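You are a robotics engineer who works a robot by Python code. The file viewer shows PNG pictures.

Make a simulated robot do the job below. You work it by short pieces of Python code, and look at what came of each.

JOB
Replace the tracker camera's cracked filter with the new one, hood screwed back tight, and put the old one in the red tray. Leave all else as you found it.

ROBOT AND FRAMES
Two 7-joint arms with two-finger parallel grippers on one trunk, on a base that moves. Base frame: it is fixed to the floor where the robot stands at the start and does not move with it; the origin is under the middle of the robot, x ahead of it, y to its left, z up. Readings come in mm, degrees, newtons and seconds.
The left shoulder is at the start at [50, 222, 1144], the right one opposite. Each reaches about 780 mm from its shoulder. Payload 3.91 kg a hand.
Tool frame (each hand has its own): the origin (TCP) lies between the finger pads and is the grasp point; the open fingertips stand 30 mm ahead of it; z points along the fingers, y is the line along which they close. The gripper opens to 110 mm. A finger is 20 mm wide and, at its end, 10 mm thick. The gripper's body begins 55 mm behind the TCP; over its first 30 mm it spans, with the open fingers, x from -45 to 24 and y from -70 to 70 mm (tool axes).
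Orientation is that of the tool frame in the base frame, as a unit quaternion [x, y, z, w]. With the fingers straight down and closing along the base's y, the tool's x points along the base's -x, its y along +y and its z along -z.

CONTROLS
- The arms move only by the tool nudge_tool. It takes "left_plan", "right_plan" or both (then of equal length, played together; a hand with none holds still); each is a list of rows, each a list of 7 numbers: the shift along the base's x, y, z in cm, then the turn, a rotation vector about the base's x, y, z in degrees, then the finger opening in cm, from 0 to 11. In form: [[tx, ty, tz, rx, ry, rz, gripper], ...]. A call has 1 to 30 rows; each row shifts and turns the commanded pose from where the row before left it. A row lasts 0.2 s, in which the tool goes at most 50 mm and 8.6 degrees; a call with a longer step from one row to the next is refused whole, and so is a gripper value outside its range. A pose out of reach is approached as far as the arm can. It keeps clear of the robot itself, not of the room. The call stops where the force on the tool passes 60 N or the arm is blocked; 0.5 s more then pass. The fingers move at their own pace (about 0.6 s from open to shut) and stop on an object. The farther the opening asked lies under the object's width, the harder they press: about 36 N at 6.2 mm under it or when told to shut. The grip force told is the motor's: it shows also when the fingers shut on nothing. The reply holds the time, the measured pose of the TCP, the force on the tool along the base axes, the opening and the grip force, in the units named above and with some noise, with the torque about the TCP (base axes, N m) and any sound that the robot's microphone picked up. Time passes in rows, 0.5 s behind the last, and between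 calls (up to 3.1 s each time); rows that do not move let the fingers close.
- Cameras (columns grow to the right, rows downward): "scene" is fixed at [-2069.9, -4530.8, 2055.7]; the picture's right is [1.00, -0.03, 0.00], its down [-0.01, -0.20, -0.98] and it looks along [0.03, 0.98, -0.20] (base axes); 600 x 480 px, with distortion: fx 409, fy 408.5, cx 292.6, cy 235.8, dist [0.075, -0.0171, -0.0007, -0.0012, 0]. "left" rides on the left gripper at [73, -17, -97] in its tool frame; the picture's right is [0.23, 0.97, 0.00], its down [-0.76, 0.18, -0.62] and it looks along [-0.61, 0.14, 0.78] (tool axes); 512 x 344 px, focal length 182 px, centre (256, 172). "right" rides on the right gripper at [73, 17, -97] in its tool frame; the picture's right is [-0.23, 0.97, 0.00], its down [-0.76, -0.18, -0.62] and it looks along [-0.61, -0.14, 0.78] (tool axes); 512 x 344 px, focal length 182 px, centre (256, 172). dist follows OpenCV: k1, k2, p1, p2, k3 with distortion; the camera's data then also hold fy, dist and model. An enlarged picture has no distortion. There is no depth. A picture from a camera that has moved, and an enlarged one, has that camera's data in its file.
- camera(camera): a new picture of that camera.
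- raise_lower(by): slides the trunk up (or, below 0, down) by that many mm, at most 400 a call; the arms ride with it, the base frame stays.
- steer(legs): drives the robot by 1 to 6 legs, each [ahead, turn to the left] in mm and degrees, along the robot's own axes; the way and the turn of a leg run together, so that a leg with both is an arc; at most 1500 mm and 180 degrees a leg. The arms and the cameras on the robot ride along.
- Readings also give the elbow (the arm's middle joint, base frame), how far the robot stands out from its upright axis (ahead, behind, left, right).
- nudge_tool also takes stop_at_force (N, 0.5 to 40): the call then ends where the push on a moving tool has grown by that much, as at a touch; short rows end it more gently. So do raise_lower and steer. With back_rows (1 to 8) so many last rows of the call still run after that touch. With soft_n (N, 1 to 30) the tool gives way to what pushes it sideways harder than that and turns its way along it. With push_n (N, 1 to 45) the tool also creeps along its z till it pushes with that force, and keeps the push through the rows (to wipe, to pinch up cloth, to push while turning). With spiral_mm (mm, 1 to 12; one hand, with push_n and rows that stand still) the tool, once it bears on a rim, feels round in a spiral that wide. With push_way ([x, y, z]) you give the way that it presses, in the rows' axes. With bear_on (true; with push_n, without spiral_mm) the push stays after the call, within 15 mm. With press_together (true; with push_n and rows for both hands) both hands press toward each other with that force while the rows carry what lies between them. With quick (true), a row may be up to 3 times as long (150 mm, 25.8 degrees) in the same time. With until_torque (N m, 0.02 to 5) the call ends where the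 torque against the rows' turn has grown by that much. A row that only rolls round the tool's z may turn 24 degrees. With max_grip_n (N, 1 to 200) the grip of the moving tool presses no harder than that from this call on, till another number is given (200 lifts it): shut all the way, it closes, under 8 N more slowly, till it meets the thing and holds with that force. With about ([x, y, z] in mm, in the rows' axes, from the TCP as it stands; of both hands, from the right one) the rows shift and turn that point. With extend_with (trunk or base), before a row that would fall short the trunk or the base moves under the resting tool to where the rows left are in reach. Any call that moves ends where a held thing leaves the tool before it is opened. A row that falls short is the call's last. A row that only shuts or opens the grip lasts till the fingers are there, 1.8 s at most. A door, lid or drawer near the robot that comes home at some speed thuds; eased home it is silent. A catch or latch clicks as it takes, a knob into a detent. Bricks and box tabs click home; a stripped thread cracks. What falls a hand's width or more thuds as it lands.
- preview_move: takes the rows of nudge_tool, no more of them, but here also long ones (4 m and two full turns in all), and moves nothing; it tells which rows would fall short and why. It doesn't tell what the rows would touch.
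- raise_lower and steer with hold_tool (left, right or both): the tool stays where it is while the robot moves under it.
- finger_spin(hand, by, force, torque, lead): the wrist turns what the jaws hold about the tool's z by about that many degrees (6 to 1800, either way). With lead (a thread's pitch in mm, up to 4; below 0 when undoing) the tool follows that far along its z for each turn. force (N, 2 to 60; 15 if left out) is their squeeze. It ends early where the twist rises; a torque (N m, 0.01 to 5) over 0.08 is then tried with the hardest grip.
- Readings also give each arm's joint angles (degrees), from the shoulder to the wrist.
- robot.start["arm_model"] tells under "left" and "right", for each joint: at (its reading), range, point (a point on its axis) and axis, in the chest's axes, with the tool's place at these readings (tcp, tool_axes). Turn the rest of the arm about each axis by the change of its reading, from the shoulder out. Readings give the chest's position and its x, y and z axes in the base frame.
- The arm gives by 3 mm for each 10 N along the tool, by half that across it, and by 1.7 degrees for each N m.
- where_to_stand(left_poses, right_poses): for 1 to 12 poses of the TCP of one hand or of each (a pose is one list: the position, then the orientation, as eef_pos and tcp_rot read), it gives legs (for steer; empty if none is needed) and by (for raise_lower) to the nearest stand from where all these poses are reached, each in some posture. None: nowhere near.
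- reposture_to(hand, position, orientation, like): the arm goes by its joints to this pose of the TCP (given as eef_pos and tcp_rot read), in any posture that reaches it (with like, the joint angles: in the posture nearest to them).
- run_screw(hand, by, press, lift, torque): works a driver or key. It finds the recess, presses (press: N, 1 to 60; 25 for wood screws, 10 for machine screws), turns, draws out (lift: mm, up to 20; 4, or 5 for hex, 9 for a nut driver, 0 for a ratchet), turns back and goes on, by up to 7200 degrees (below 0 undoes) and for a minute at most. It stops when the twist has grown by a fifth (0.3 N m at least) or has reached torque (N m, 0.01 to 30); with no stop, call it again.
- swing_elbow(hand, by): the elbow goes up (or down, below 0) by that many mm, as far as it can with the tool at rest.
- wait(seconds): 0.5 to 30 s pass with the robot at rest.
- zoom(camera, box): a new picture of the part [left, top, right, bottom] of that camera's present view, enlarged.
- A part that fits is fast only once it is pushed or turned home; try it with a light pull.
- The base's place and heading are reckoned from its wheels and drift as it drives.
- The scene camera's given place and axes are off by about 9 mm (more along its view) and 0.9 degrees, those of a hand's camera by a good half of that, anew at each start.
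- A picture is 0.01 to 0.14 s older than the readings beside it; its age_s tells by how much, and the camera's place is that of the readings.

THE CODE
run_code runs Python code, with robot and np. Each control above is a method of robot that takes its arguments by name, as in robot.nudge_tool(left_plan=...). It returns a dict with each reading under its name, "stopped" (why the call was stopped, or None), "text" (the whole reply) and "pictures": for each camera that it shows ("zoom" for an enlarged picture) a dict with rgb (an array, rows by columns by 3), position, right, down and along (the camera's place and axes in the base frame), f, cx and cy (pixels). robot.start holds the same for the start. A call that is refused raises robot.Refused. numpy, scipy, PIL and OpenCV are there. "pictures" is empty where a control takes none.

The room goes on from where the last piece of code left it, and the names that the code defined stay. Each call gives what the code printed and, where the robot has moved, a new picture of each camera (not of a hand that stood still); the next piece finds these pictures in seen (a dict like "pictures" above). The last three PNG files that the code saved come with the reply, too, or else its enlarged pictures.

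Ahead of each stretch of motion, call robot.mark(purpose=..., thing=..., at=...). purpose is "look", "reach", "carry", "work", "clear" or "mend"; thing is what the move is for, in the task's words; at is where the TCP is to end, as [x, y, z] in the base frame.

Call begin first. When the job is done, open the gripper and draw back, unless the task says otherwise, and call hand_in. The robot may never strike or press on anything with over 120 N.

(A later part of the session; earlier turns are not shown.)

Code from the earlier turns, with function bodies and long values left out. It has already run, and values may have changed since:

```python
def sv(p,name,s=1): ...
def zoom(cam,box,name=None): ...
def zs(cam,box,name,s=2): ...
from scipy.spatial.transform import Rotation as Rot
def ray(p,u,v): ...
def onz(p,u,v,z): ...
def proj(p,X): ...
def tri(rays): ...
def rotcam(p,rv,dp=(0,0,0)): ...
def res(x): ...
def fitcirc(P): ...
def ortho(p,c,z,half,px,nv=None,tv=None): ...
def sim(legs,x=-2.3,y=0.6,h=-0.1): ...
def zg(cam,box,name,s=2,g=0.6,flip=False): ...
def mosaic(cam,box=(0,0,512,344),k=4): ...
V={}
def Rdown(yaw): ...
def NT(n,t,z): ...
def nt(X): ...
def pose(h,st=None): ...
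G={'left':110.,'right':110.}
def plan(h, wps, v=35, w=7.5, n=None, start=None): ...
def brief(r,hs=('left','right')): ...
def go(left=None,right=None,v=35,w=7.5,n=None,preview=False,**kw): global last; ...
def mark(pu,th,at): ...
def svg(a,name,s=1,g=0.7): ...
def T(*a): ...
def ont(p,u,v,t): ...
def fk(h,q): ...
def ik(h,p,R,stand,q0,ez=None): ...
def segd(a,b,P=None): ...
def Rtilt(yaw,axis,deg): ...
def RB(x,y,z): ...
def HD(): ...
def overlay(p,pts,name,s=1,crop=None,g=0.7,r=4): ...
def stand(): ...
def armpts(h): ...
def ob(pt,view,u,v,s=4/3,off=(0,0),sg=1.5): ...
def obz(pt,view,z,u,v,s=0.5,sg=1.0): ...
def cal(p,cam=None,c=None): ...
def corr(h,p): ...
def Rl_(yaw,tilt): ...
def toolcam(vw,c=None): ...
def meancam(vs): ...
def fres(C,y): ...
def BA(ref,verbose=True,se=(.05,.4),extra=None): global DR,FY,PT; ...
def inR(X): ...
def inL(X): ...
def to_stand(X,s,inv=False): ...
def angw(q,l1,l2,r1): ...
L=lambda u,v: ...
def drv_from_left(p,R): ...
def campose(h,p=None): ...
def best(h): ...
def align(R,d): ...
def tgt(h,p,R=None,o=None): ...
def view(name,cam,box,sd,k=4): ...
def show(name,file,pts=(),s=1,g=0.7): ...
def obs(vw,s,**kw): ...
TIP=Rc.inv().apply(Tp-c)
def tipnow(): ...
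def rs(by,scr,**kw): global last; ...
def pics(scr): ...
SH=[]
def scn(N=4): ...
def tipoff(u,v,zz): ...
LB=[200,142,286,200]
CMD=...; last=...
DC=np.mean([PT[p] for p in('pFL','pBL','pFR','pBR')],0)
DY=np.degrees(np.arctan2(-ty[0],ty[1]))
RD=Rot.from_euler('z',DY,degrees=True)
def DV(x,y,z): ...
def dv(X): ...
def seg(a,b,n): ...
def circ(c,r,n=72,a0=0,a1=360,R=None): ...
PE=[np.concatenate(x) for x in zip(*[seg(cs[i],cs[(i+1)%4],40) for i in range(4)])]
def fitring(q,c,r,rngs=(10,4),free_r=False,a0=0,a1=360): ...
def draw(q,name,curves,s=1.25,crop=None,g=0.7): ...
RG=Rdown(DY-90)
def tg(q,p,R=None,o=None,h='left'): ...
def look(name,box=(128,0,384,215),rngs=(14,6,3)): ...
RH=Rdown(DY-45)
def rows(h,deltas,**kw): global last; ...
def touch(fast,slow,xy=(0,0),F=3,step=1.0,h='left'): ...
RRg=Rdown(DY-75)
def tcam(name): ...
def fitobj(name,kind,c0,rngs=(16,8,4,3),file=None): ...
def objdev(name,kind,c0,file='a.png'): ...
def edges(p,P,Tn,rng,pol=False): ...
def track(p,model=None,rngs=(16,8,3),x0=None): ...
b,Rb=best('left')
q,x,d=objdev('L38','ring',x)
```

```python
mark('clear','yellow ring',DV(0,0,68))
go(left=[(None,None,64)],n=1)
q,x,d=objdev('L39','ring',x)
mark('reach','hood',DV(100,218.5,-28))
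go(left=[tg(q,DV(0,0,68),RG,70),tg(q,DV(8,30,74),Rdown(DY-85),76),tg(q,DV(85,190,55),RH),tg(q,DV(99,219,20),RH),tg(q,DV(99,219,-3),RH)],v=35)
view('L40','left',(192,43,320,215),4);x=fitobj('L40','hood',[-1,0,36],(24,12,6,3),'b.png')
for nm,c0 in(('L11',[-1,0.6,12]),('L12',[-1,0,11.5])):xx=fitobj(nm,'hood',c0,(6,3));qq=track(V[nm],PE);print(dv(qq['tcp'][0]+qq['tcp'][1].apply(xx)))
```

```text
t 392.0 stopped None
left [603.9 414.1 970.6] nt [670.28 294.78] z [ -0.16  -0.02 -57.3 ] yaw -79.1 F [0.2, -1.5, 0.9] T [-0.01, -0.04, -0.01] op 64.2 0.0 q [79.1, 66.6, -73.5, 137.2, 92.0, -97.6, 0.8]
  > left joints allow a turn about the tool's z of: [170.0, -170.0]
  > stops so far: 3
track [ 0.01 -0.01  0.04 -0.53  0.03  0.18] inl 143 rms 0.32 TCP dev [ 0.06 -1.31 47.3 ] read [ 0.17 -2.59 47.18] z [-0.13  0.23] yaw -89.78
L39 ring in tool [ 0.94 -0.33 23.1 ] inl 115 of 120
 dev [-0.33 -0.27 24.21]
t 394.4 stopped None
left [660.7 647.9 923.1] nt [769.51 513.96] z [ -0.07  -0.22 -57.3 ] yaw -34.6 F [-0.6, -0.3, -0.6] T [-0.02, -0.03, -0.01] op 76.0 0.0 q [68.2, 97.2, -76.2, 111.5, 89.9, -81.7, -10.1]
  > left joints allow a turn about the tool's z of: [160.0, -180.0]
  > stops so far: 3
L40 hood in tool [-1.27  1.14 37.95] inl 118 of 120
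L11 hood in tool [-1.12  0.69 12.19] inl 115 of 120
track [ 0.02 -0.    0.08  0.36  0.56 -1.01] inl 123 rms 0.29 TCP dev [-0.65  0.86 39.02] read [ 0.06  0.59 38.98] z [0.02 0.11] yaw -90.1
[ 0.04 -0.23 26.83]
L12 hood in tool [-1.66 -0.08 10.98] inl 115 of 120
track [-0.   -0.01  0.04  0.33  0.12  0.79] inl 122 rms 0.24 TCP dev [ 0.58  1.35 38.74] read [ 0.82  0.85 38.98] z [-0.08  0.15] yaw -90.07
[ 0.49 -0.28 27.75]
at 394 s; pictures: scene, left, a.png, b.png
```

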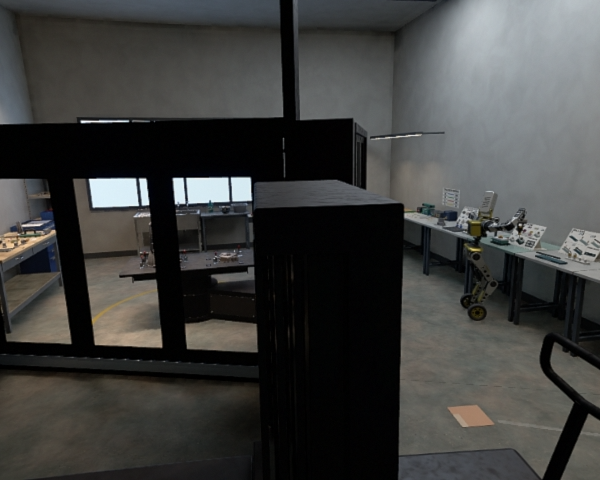

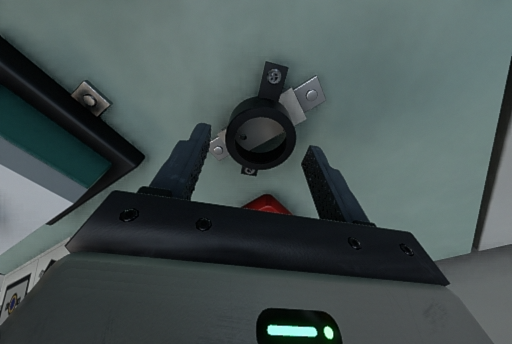

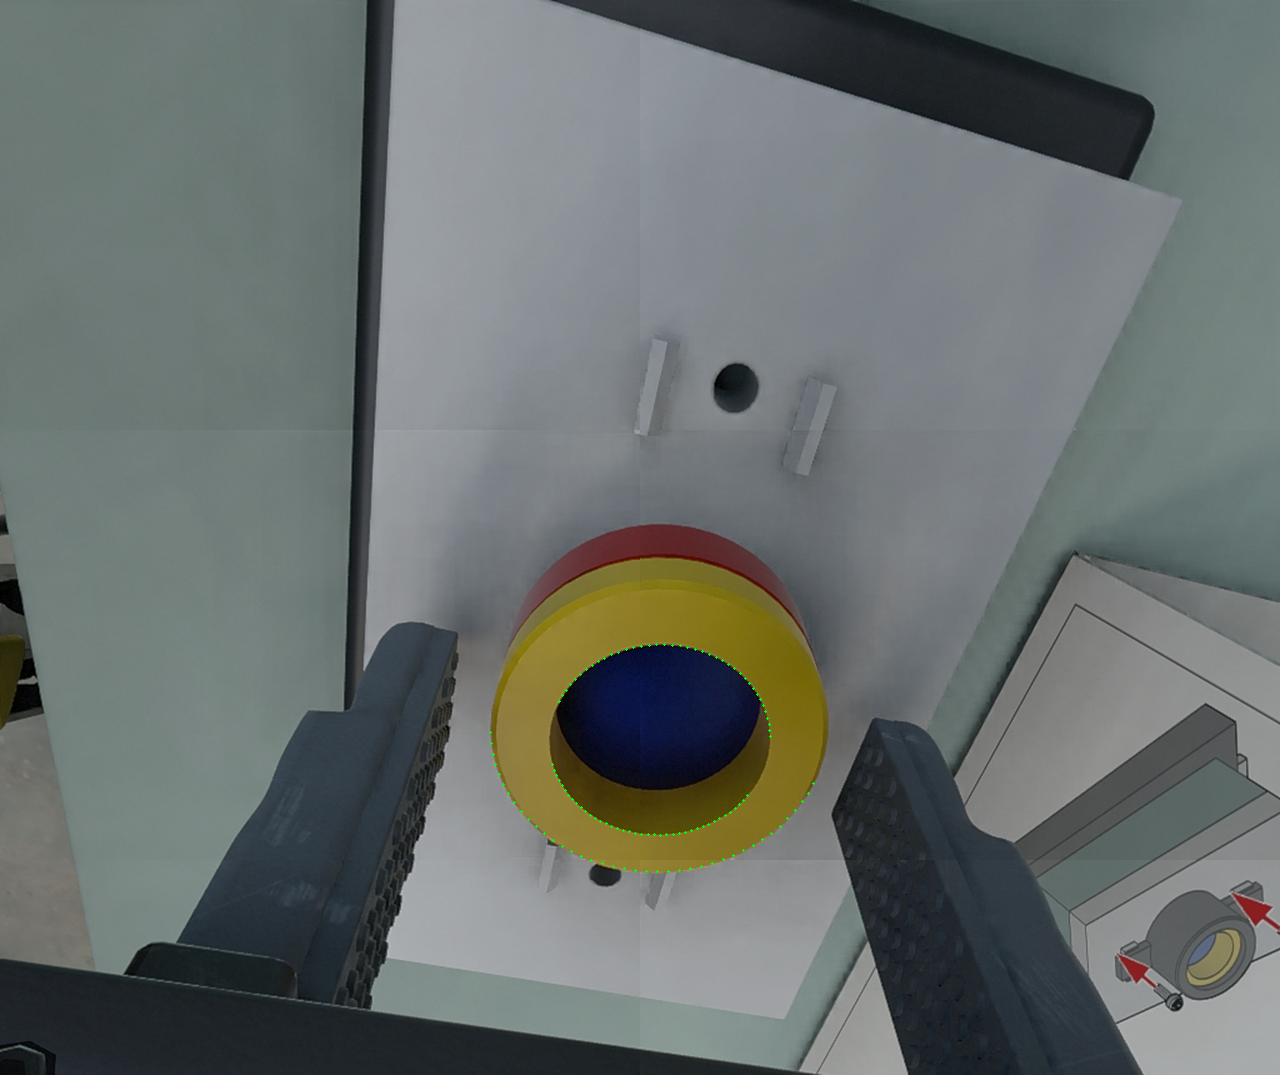

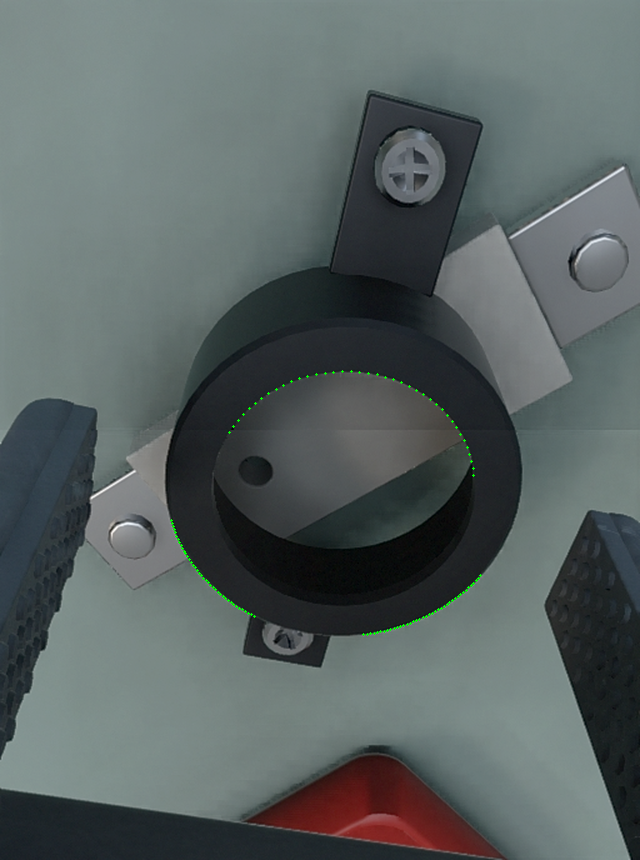

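```python
b,Rb=best('left')
go(left=[(CMD['left'][0]+Rb.apply(x-[-0.8,0.2,11.5]),None,69)],n=3)
view('L41','left',(192,43,320,215),4);x=fitobj('L41','hood',[-0.8,0,11.5],(12,6,3))
if abs(x[1])>1.3: go(left=[(CMD['left'][0]+Rb.apply([0,x[1]*0.8,0]),None,None)],n=1)
go(left=[(None,None,0)],n=1,max_grip_n=20)
if 56<last['left_opening']<61:
    mark('carry','hood',DV(0,0,38.5))
    go(left=[tgt('left',DV(100,219,12),RH),tgt('left',DV(85,190,66),RH),tgt('left',DV(10,45,92),Rdown(DY-88)),tgt('left',DV(0,0,88),RG),tgt('left',DV(0,0,70),RG)],v=28)
    q,x,d=objdev('L42','hood',[x[0],0,x[2]])
```

```text
t 395.4 stopped None
left [663.8 649.8 895.5] nt [772.9  515.26] z [ -0.18  -0.18 -57.3 ] yaw -34.6 F [0.0, -0.3, -0.7] T [0.0, 0.01, 0.04] op 69.0 0.0 q [65.7, 96.0, -78.6, 110.1, 88.1, -77.2, -10.1]
  > left joints allow a turn about the tool's z of: [160.0, -180.0]
  > stops so far: 3
L41 hood in tool [-0.72 -0.56 11.79] inl 118 of 120
t 396.3 stopped None
left [663.3 649.5 895.5] nt [772.36 515.05] z [  0.4   -0.25 -57.3 ] yaw -34.7 F [0.1, -0.2, 0.5] T [0.03, 0.01, -0.02] op 59.1 17.7 q [65.6, 96.3, -78.6, 110.5, 88.0, -76.6, -9.9]
  > left joints allow a turn about the tool's z of: [160.0, -180.0]
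  > stops so far: 3
t 399.3 stopped None
left [601.2 416.9 995.9] nt [668.15 298.03] z [  0.12   0.5  -57.3 ] yaw -79.4 F [0.0, 0.1, -0.6] T [0.03, 0.01, -0.01] op 59.0 17.4 q [81.2, 66.2, -70.0, 137.4, 96.3, -101.2, 1.6]
  > left joints allow a turn about the tool's z of: [170.0, -170.0]
  > stops so far: 3
track [ 0.01  0.    0.04 -0.57  0.21  0.68] inl 124 rms 0.23 TCP dev [-2.82  1.12 71.78] read [-1.96  0.66 72.48] z [0.37 0.69] yaw -90.06
L42 hood in tool [-0.56 -0.04 11.93] inl 107 of 120
 dev [-2.79  0.7  59.84]
at 399 s; pictures: scene, left, a.png
```

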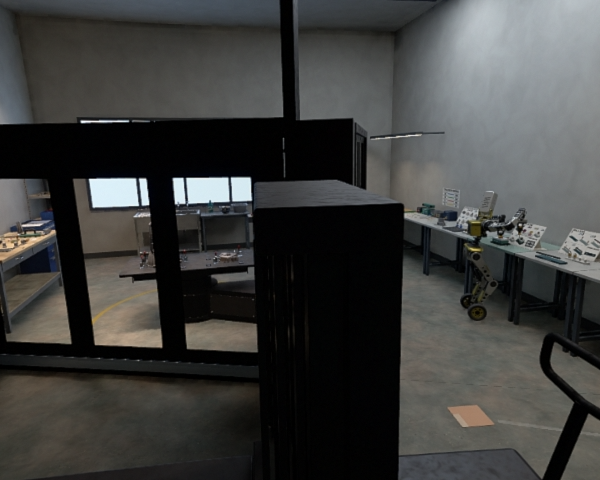

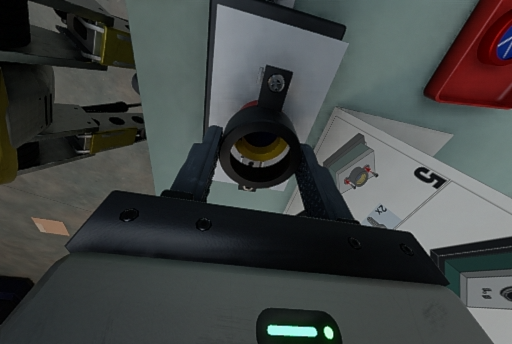

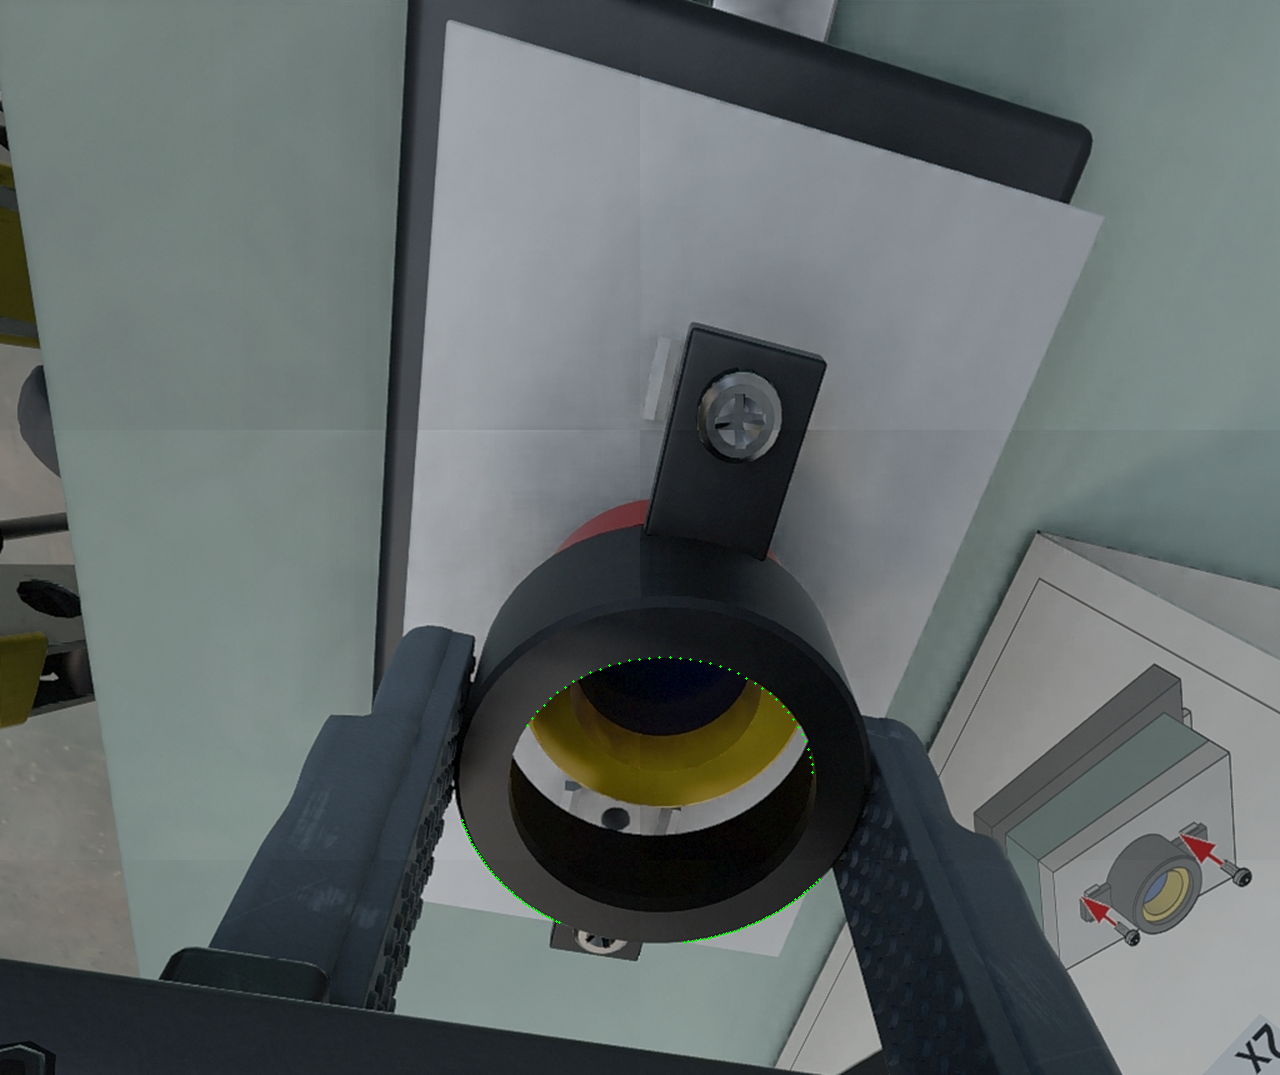

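```python
def earx(q,d,uvs):
    P=[dv(onz(q,512+u/1.25,v/1.25,DC[2]+d[2]-22)) for u,v in uvs];m=np.mean(P,0);print('ear',P,'yaw',np.degrees(np.arctan2(-(m[0]-d[0]),m[1]-d[1])))
earx(q,d,[(693,327),(826,363)]);earx(track(V['L11'],PE),[0.04,-0.23,26.83],[(694,336),(828,372)])
p_,R_,_=tg(q,DV(-0.3,0.3,66),RG);R_=Rot.concatenate([R_,CMD['left'][1]]).mean()
go(left=[(p_,R_,None)],n=2)
q,x,d=objdev('L43','hood',x)
```

```text
ear [array([-11.31,  56.31,  37.84]), array([ 6.42, 56.15, 37.84])] yaw -0.3628058678728255
track [ 0.02 -0.    0.08  0.36  0.56 -1.01] inl 123 rms 0.29 TCP dev [-0.65  0.86 39.02] read [ 0.06  0.59 38.98] z [0.02 0.11] yaw -90.1
ear [array([-8.96, 54.82,  4.83]), array([ 8.94, 54.67,  4.83])] yaw 0.04867128270336985
t 400.0 stopped None
left [603.3 416.6 988.9] nt [670.16 297.34] z [  0.07   0.09 -57.3 ] yaw -79.4 F [0.0, 0.0, -0.2] T [-0.03, -0.01, 0.02] op 59.0 17.5 q [80.1, 66.5, -70.4, 137.2, 95.0, -100.0, 0.9]
  > left joints allow a turn about the tool's z of: [170.0, -170.0]
  > stops so far: 3
track [ 0.01  0.    0.11 -1.02  0.09  0.91] inl 125 rms 0.28 TCP dev [-0.81  0.27 65.74] read [ 0.04 -0.02 65.48] z [0.21 0.15] yaw -90.07
L43 hood in tool [-0.58 -0.03 11.95] inl 106 of 120
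 dev [-0.8  -0.28 53.78]
at 400 s; pictures: scene, left, a.png
```

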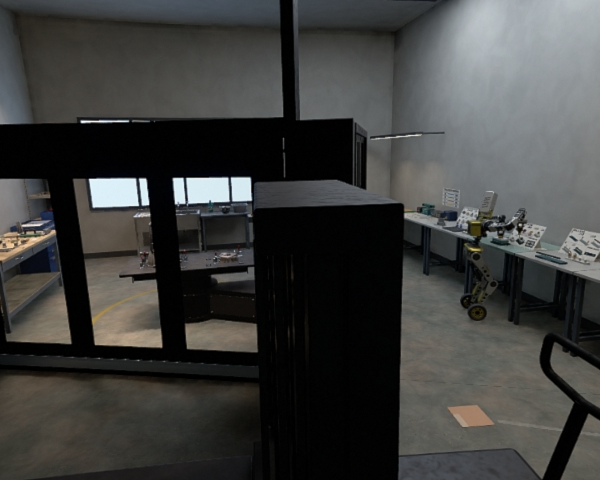

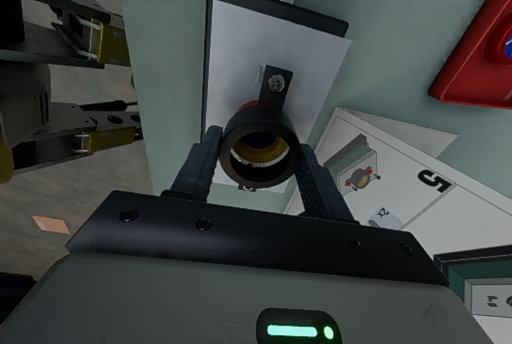

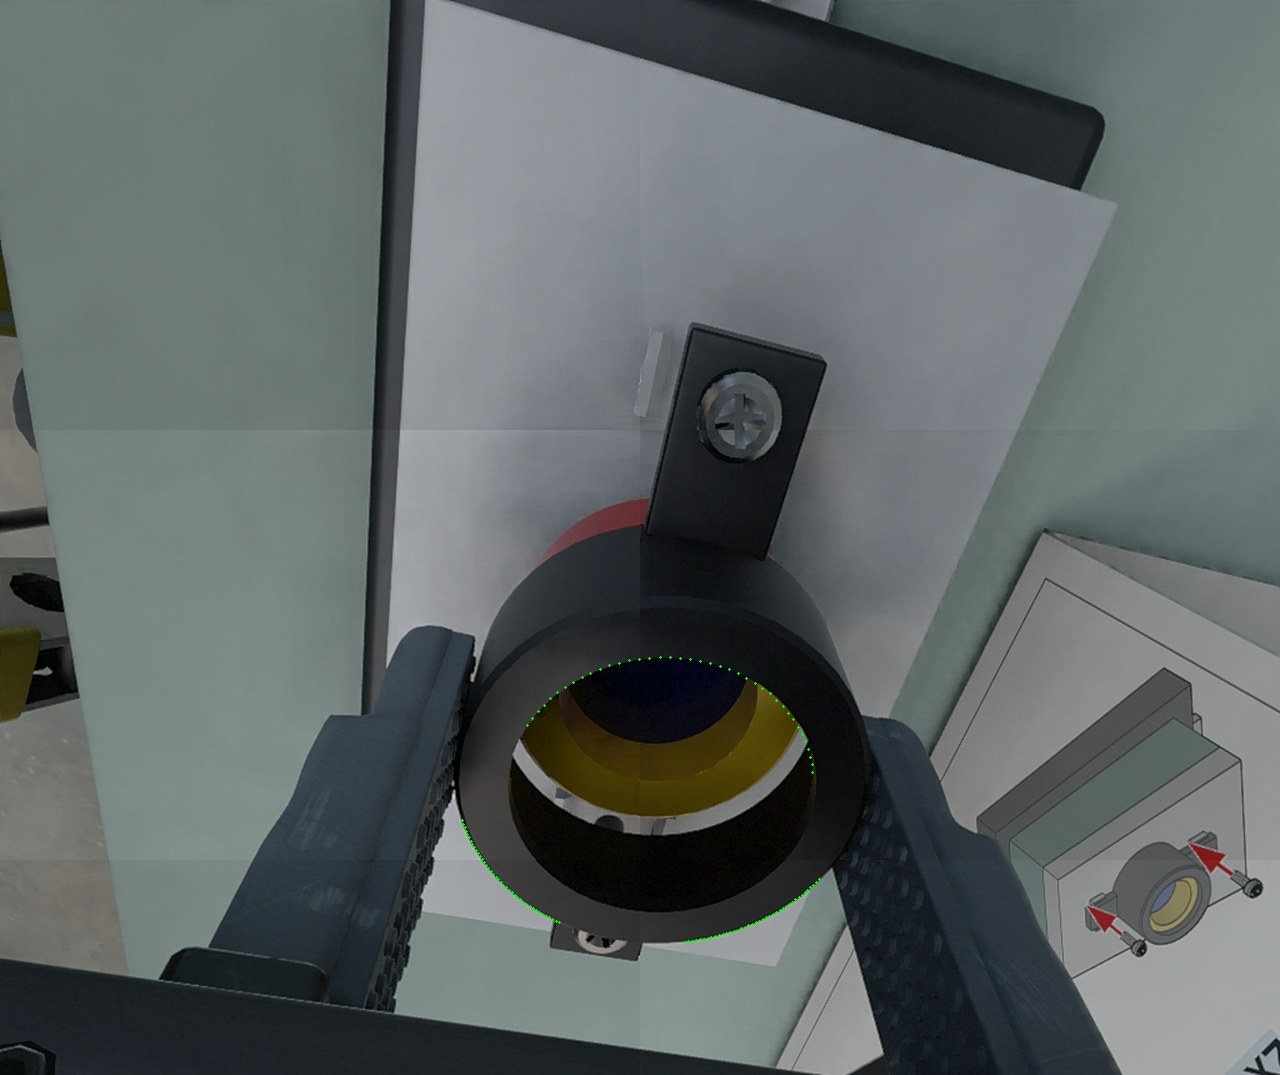

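```python
p0,R0_=CMD['left'];R1_=Rot.from_euler('z',0.35,degrees=True)*R0_
go(left=[(p0+RD.apply([0.6,0,-1.5]),R1_,None),(p0+RD.apply([0.6,0,-15.5]),R1_,None)],n=9,stop_at_force=7)
q,x,d=objdev('L44','hood',x);earx(q,d,[(693,327),(826,363)])
scn(2);svg(SH[-1],'c.png',8,0.6)
```

```text
t 402.2 stopped None
left [605.2 415.8 970.3] nt [671.88 296.2 ] z [ -0.41   0.04 -57.3 ] yaw -78.9 F [-0.6, -0.4, 0.3] T [-0.03, 0.03, 0.0] op 59.0 17.6 q [77.5, 66.8, -72.1, 137.0, 91.7, -98.0, 0.6]
  > left joints allow a turn about the tool's z of: [170.0, -170.0]
  > stops so far: 3
track [ 0.02  0.    0.06 -1.5   0.65 -0.29] inl 124 rms 0.39 TCP dev [ 1.    0.25 46.85] read [ 1.76 -1.16 46.88] z [-0.34  0.17] yaw -89.5
L44 hood in tool [-0.48 -0.04 11.86] inl 110 of 120
 dev [ 0.9  -0.2  34.98]
ear [array([-8.48, 55.1 , 12.98]), array([ 9.13, 55.14, 12.98])] yaw 0.5926780901859483
at 402 s; pictures: scene, left, a.png, c.png
```

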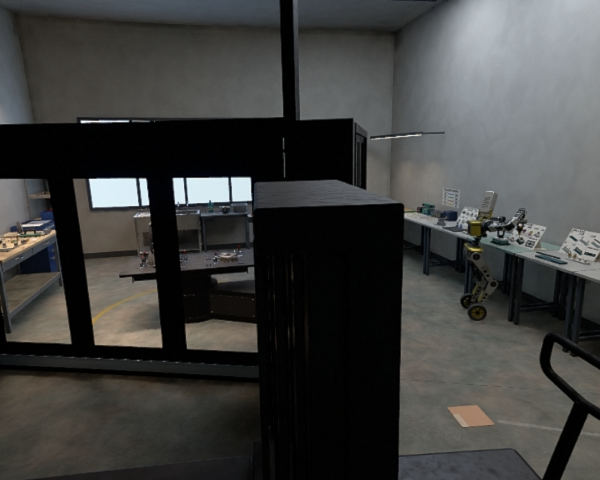

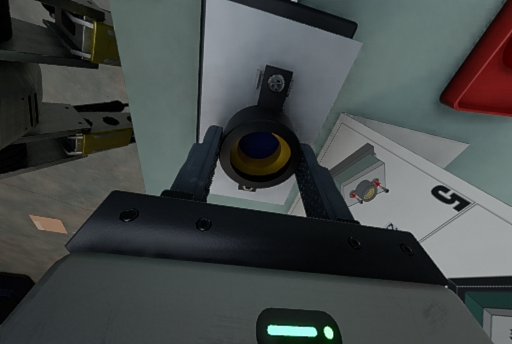

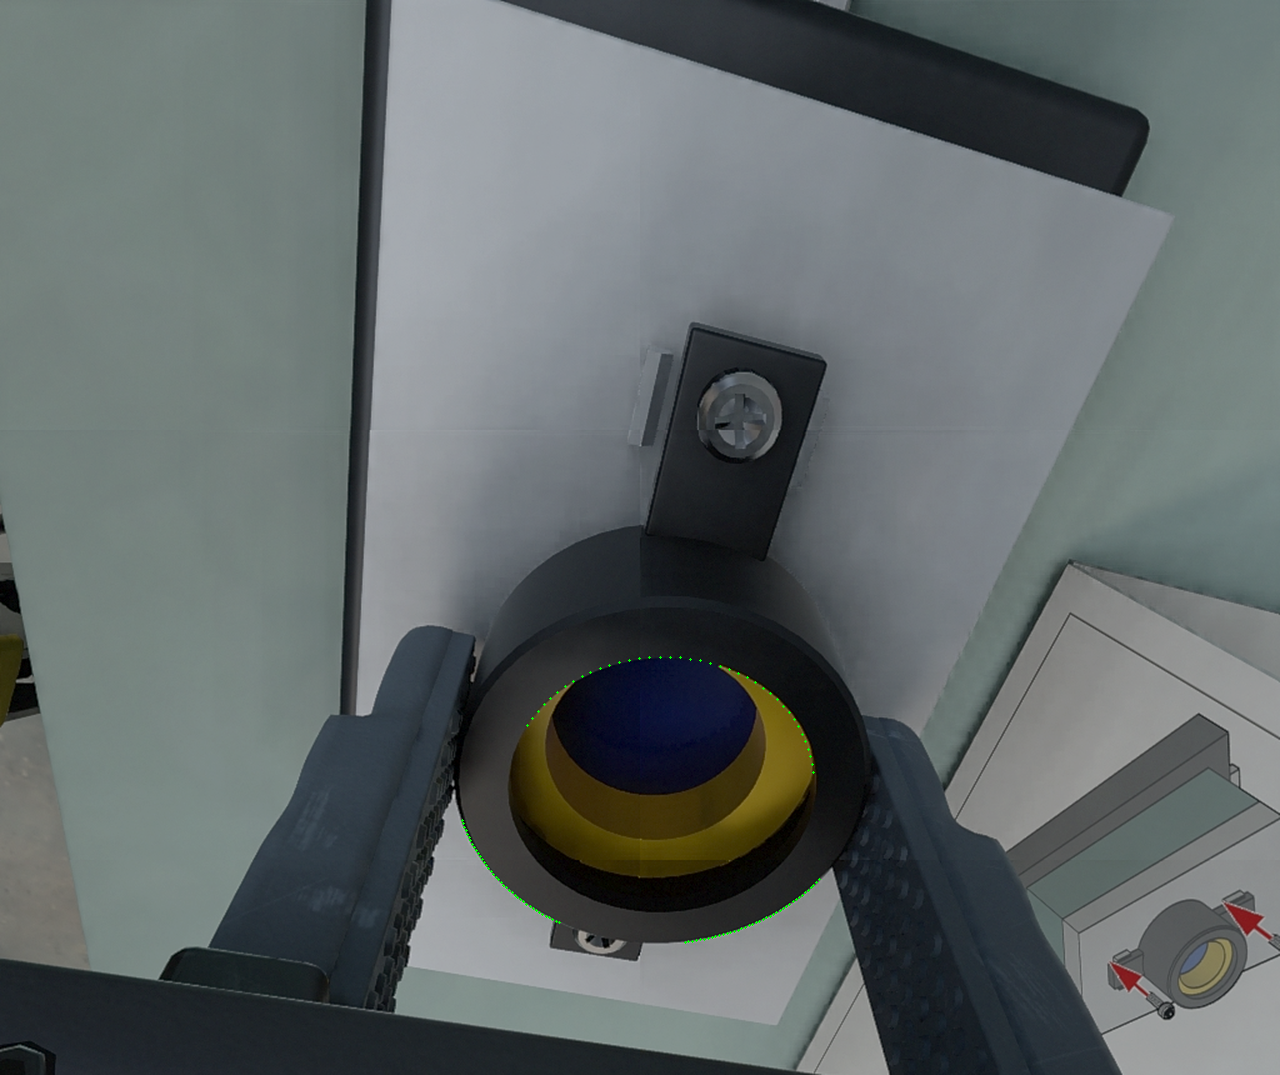

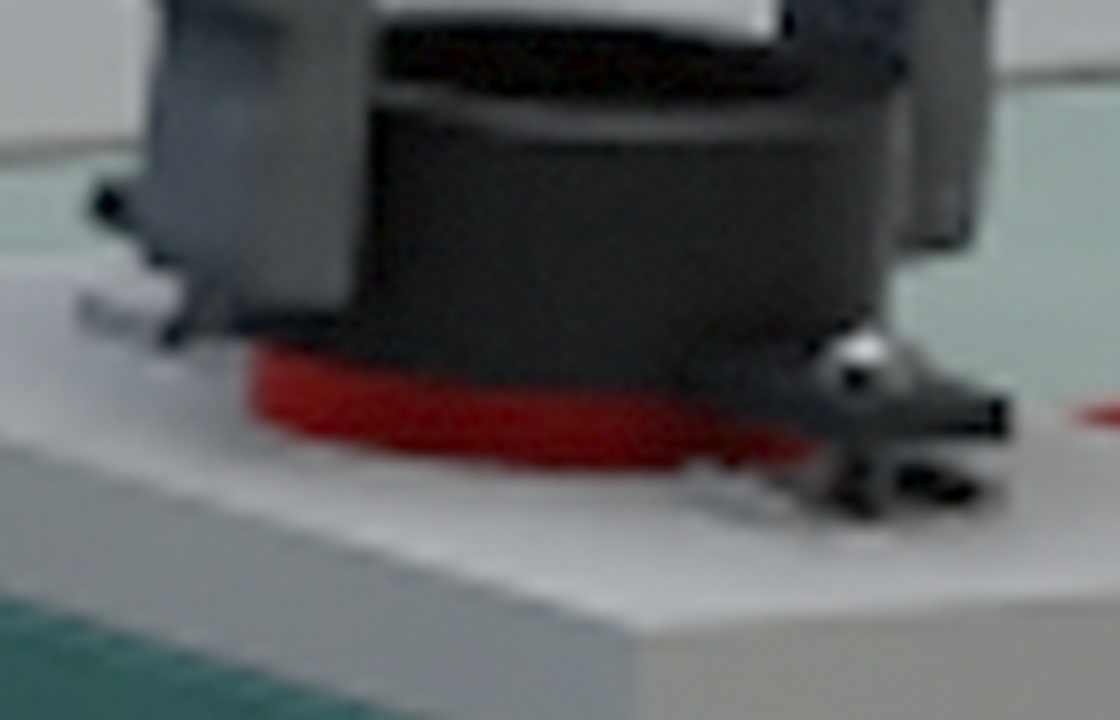

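```python
p0,R0_=CMD['left'];R1_=Rot.from_euler('z',-0.35,degrees=True)*R0_
go(left=[(p0+RD.apply([-0.65,0,0]),R1_,None)],n=1)
q,x,d=objdev('L45','hood',x);earx(q,d,[(693,327),(826,363)])
if np.hypot(d[0],d[1]+0.2)<0.8:
    rows('left',[np.array([0,0,-1.3])]*9,stop_at_force=7)
    q,x,d=objdev('L46','hood',x);earx(q,d,[(693,327),(826,363)])
scn(2);svg(SH[-1],'c.png',8,0.6)
```

```text
t 402.8 stopped None
left [603.5 415.2 971.2] nt [670.1  295.93] z [ -0.41   0.04 -57.3 ] yaw -79.5 F [-0.6, -1.1, -0.1] T [0.01, 0.01, 0.02] op 59.0 17.7 q [77.5, 66.6, -72.1, 137.2, 91.7, -98.1, 0.5]
  > left joints allow a turn about the tool's z of: [170.0, -170.0]
  > stops so far: 3
track [-0.    0.    0.16  0.6   1.14  0.86] inl 104 rms 0.5 TCP dev [ 0.47 -0.09 46.69] read [-0.02 -1.43 47.78] z [-0.3   0.27] yaw -89.9
L45 hood in tool [-0.48 -0.03 11.85] inl 110 of 120
 dev [ 0.38 -0.52 34.83]
ear [array([-8.6 , 54.87, 12.83]), array([ 9.03, 54.78, 12.83])] yaw 0.17118194138854975
t 405.4 stopped stopped in row 9 (left hand): the force on the tool changed by as much as was asked; the commanded pose now lies on the row's line, as far along as the tool got
left [603.6 415.9 962.2] nt [670.32 296.6 ] z [ -0.23  -0.1  -57.3 ] yaw -79.4 F [-0.8, -0.9, 1.6] T [0.0, 0.0, -0.01] op 59.0 16.8 q [76.1, 67.1, -72.7, 137.5, 89.9, -96.8, 0.1]
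  > left joints allow a turn about the tool's z of: [170.0, -170.0]
  > stops so far: 3
  > stopped in row 9 (left hand): the force on the tool changed by as much as was asked; the commanded pose now lies on the row's line, as far along as the tool got
dev [-0.42 -0.5  38.62]
track [-0.   -0.    0.1   0.86  0.22  0.24] inl 117 rms 0.28 TCP dev [-0.03  0.19 38.46] read [ 0.21 -0.77 38.78] z [-0.07  0.1 ] yaw -90.04
L46 hood in tool [-0.3  -0.07 11.65] inl 111 of 120
 dev [-0.12 -0.09 26.81]
ear [array([-8.86, 55.12,  4.81]), array([ 8.73, 54.98,  4.81])] yaw -0.05111403312020269
at 405 s; pictures: scene, left, a.png, c.png
```

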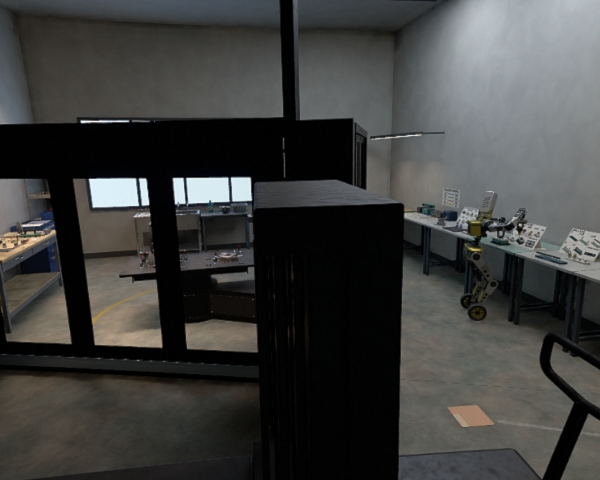

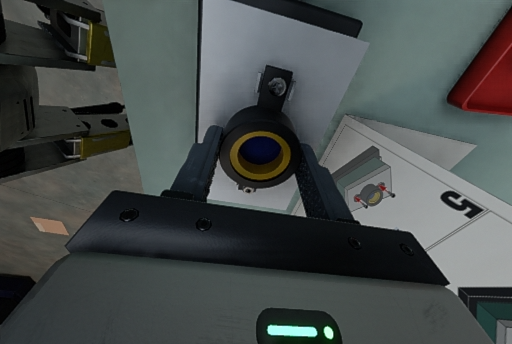

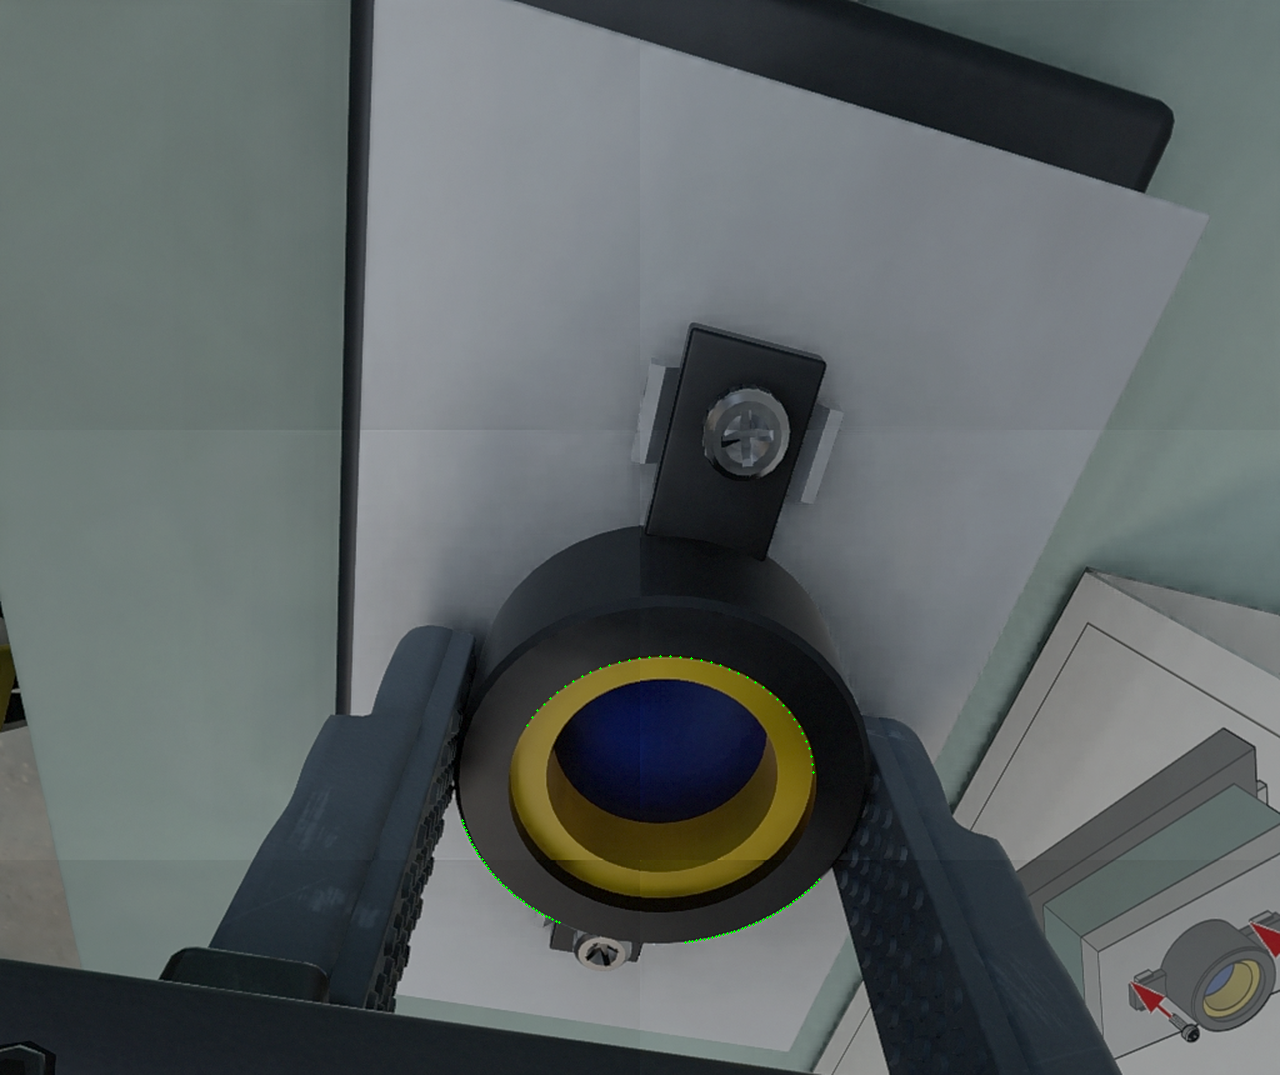

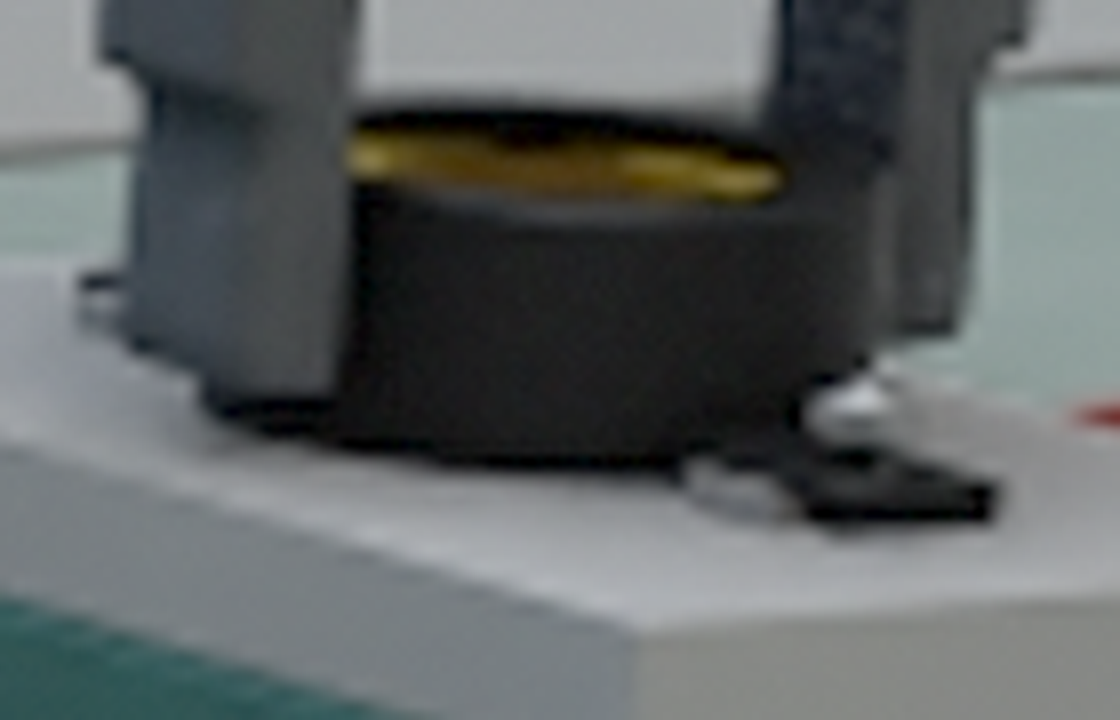

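```python
mark('clear','hood',DV(0,5,97))
go(left=[(None,None,76)],n=1,max_grip_n=200)
go(left=[tg(q,DV(0,0,66),RG),tg(q,DV(3,8,97),RG)],n=4)
q,x,d=objdev('L47','hood',[-8,-3,70],'b.png')
mark('carry','screwdriver',DV(0,46,205))
last=robot.steer(legs=[[0,float(17.0-HD())]]);brief(last);print(last['robot x, y, heading'],nt(last['chest position']))
CMD={h:pose(h) for h in G}
if not last['stopped']:
    Rs=Rdown(185);ps=DV(0,46,13.8+22)-Rs.apply(TIP)
    go(right=[(ps+NT(0,-110,14),Rdown(165),None),(ps+NT(0,-10,10),Rs,None),(ps,Rs,None)],left=[(NT(670,520,1020),Rl_(-81,-25),None)],w=8.2)
    z=zoom('left',LB);overlay(cal(z,'left'),[],'c.png',2,r=4)
    view('R48','right',(192,0,384,129),5);show('R48','a.png',[tipnow()],2)
```

```text
t 405.9 stopped None
left [603.6 415.9 962.1] nt [670.32 296.6 ] z [ -0.23  -0.1  -57.3 ] yaw -79.4 F [0.6, 0.8, 0.4] T [-0.04, 0.0, -0.02] op 76.1 0.1 q [76.1, 67.1, -72.7, 137.5, 89.9, -96.8, 0.1]
  > left joints allow a turn about the tool's z of: [170.0, -170.0]
  > stops so far: 3
t 407.2 stopped None
left [ 604.4  424.6 1021.5] nt [672.73 305.  ] z [ -0.23  -0.1  -57.3 ] yaw -79.5 F [-0.2, 0.2, -0.5] T [-0.04, -0.01, 0.02] op 76.1 0.0 q [83.4, 67.1, -66.0, 135.5, 101.4, -104.2, -0.2]
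  > left joints allow a turn about the tool's z of: [170.0, -170.0]
  > stops so far: 3
track [-0.   -0.    0.02 -0.29 -1.43 -0.06] inl 154 rms 0.23 TCP dev [ 2.38  6.83 97.31] read [ 2.6   7.64 98.08] z [-0.15  0.12] yaw -90.01
L47 hood in tool [-6.81 -2.25 70.06] inl 119 of 120
 dev [-0.05  0.16 27.24]
t 409.5 stopped None
left [ 484.4  557.5 1020. ] nt [579.49 457.87] z [ -0.05  -0.36 -57.3 ] yaw -52.1 F [-0.8, 0.8, 0.3] T [0.01, -0.03, 0.03] op 76.1 0.1 q [83.3, 67.0, -66.0, 135.5, 101.3, -104.1, 0.0]
right [ 659.1   41.1 1151.7] nt [655.27 -81.99] z [ -0.3   -0.21 -57.3 ] yaw 105.8 F [0.3, -0.5, -1.3] T [0.01, 0.01, -0.01] op 32.5 35.4 q [125.9, 72.1, -88.8, 117.2, 118.1, -115.6, -36.7]
  > stops so far: 3
[271.8, 243.6, 17.4] [ 310.77  189.39 1142.6 ]
t 412.8 stopped None
left [ 563.4  633.7 1018.8] nt [671.26 518.08] z [  3.51 -23.78 -52.01] yaw -81.1 F [-0.2, -0.4, 0.4] T [0.01, 0.04, -0.02] op 76.1 0.1 q [74.5, 70.8, -61.8, 104.8, 111.1, -93.4, -62.4]
right [ 595.5  460.4 1136.2] nt [670.63 341.83] z [  0.11   0.23 -57.3 ] yaw -175.3 F [-0.1, 0.5, -0.8] T [0.03, -0.01, 0.02] op 32.5 36.1 q [114.8, -6.7, -84.1, 71.6, 112.6, -99.9, -85.8]
  > left joints allow a turn about the tool's z of: [110.0, -230.0]
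  > right joints allow a turn about the tool's z of: [280.0, -90.0]
  > stops so far: 3
at 413 s; pictures: scene, right, left, b.png, c.png, a.png
```

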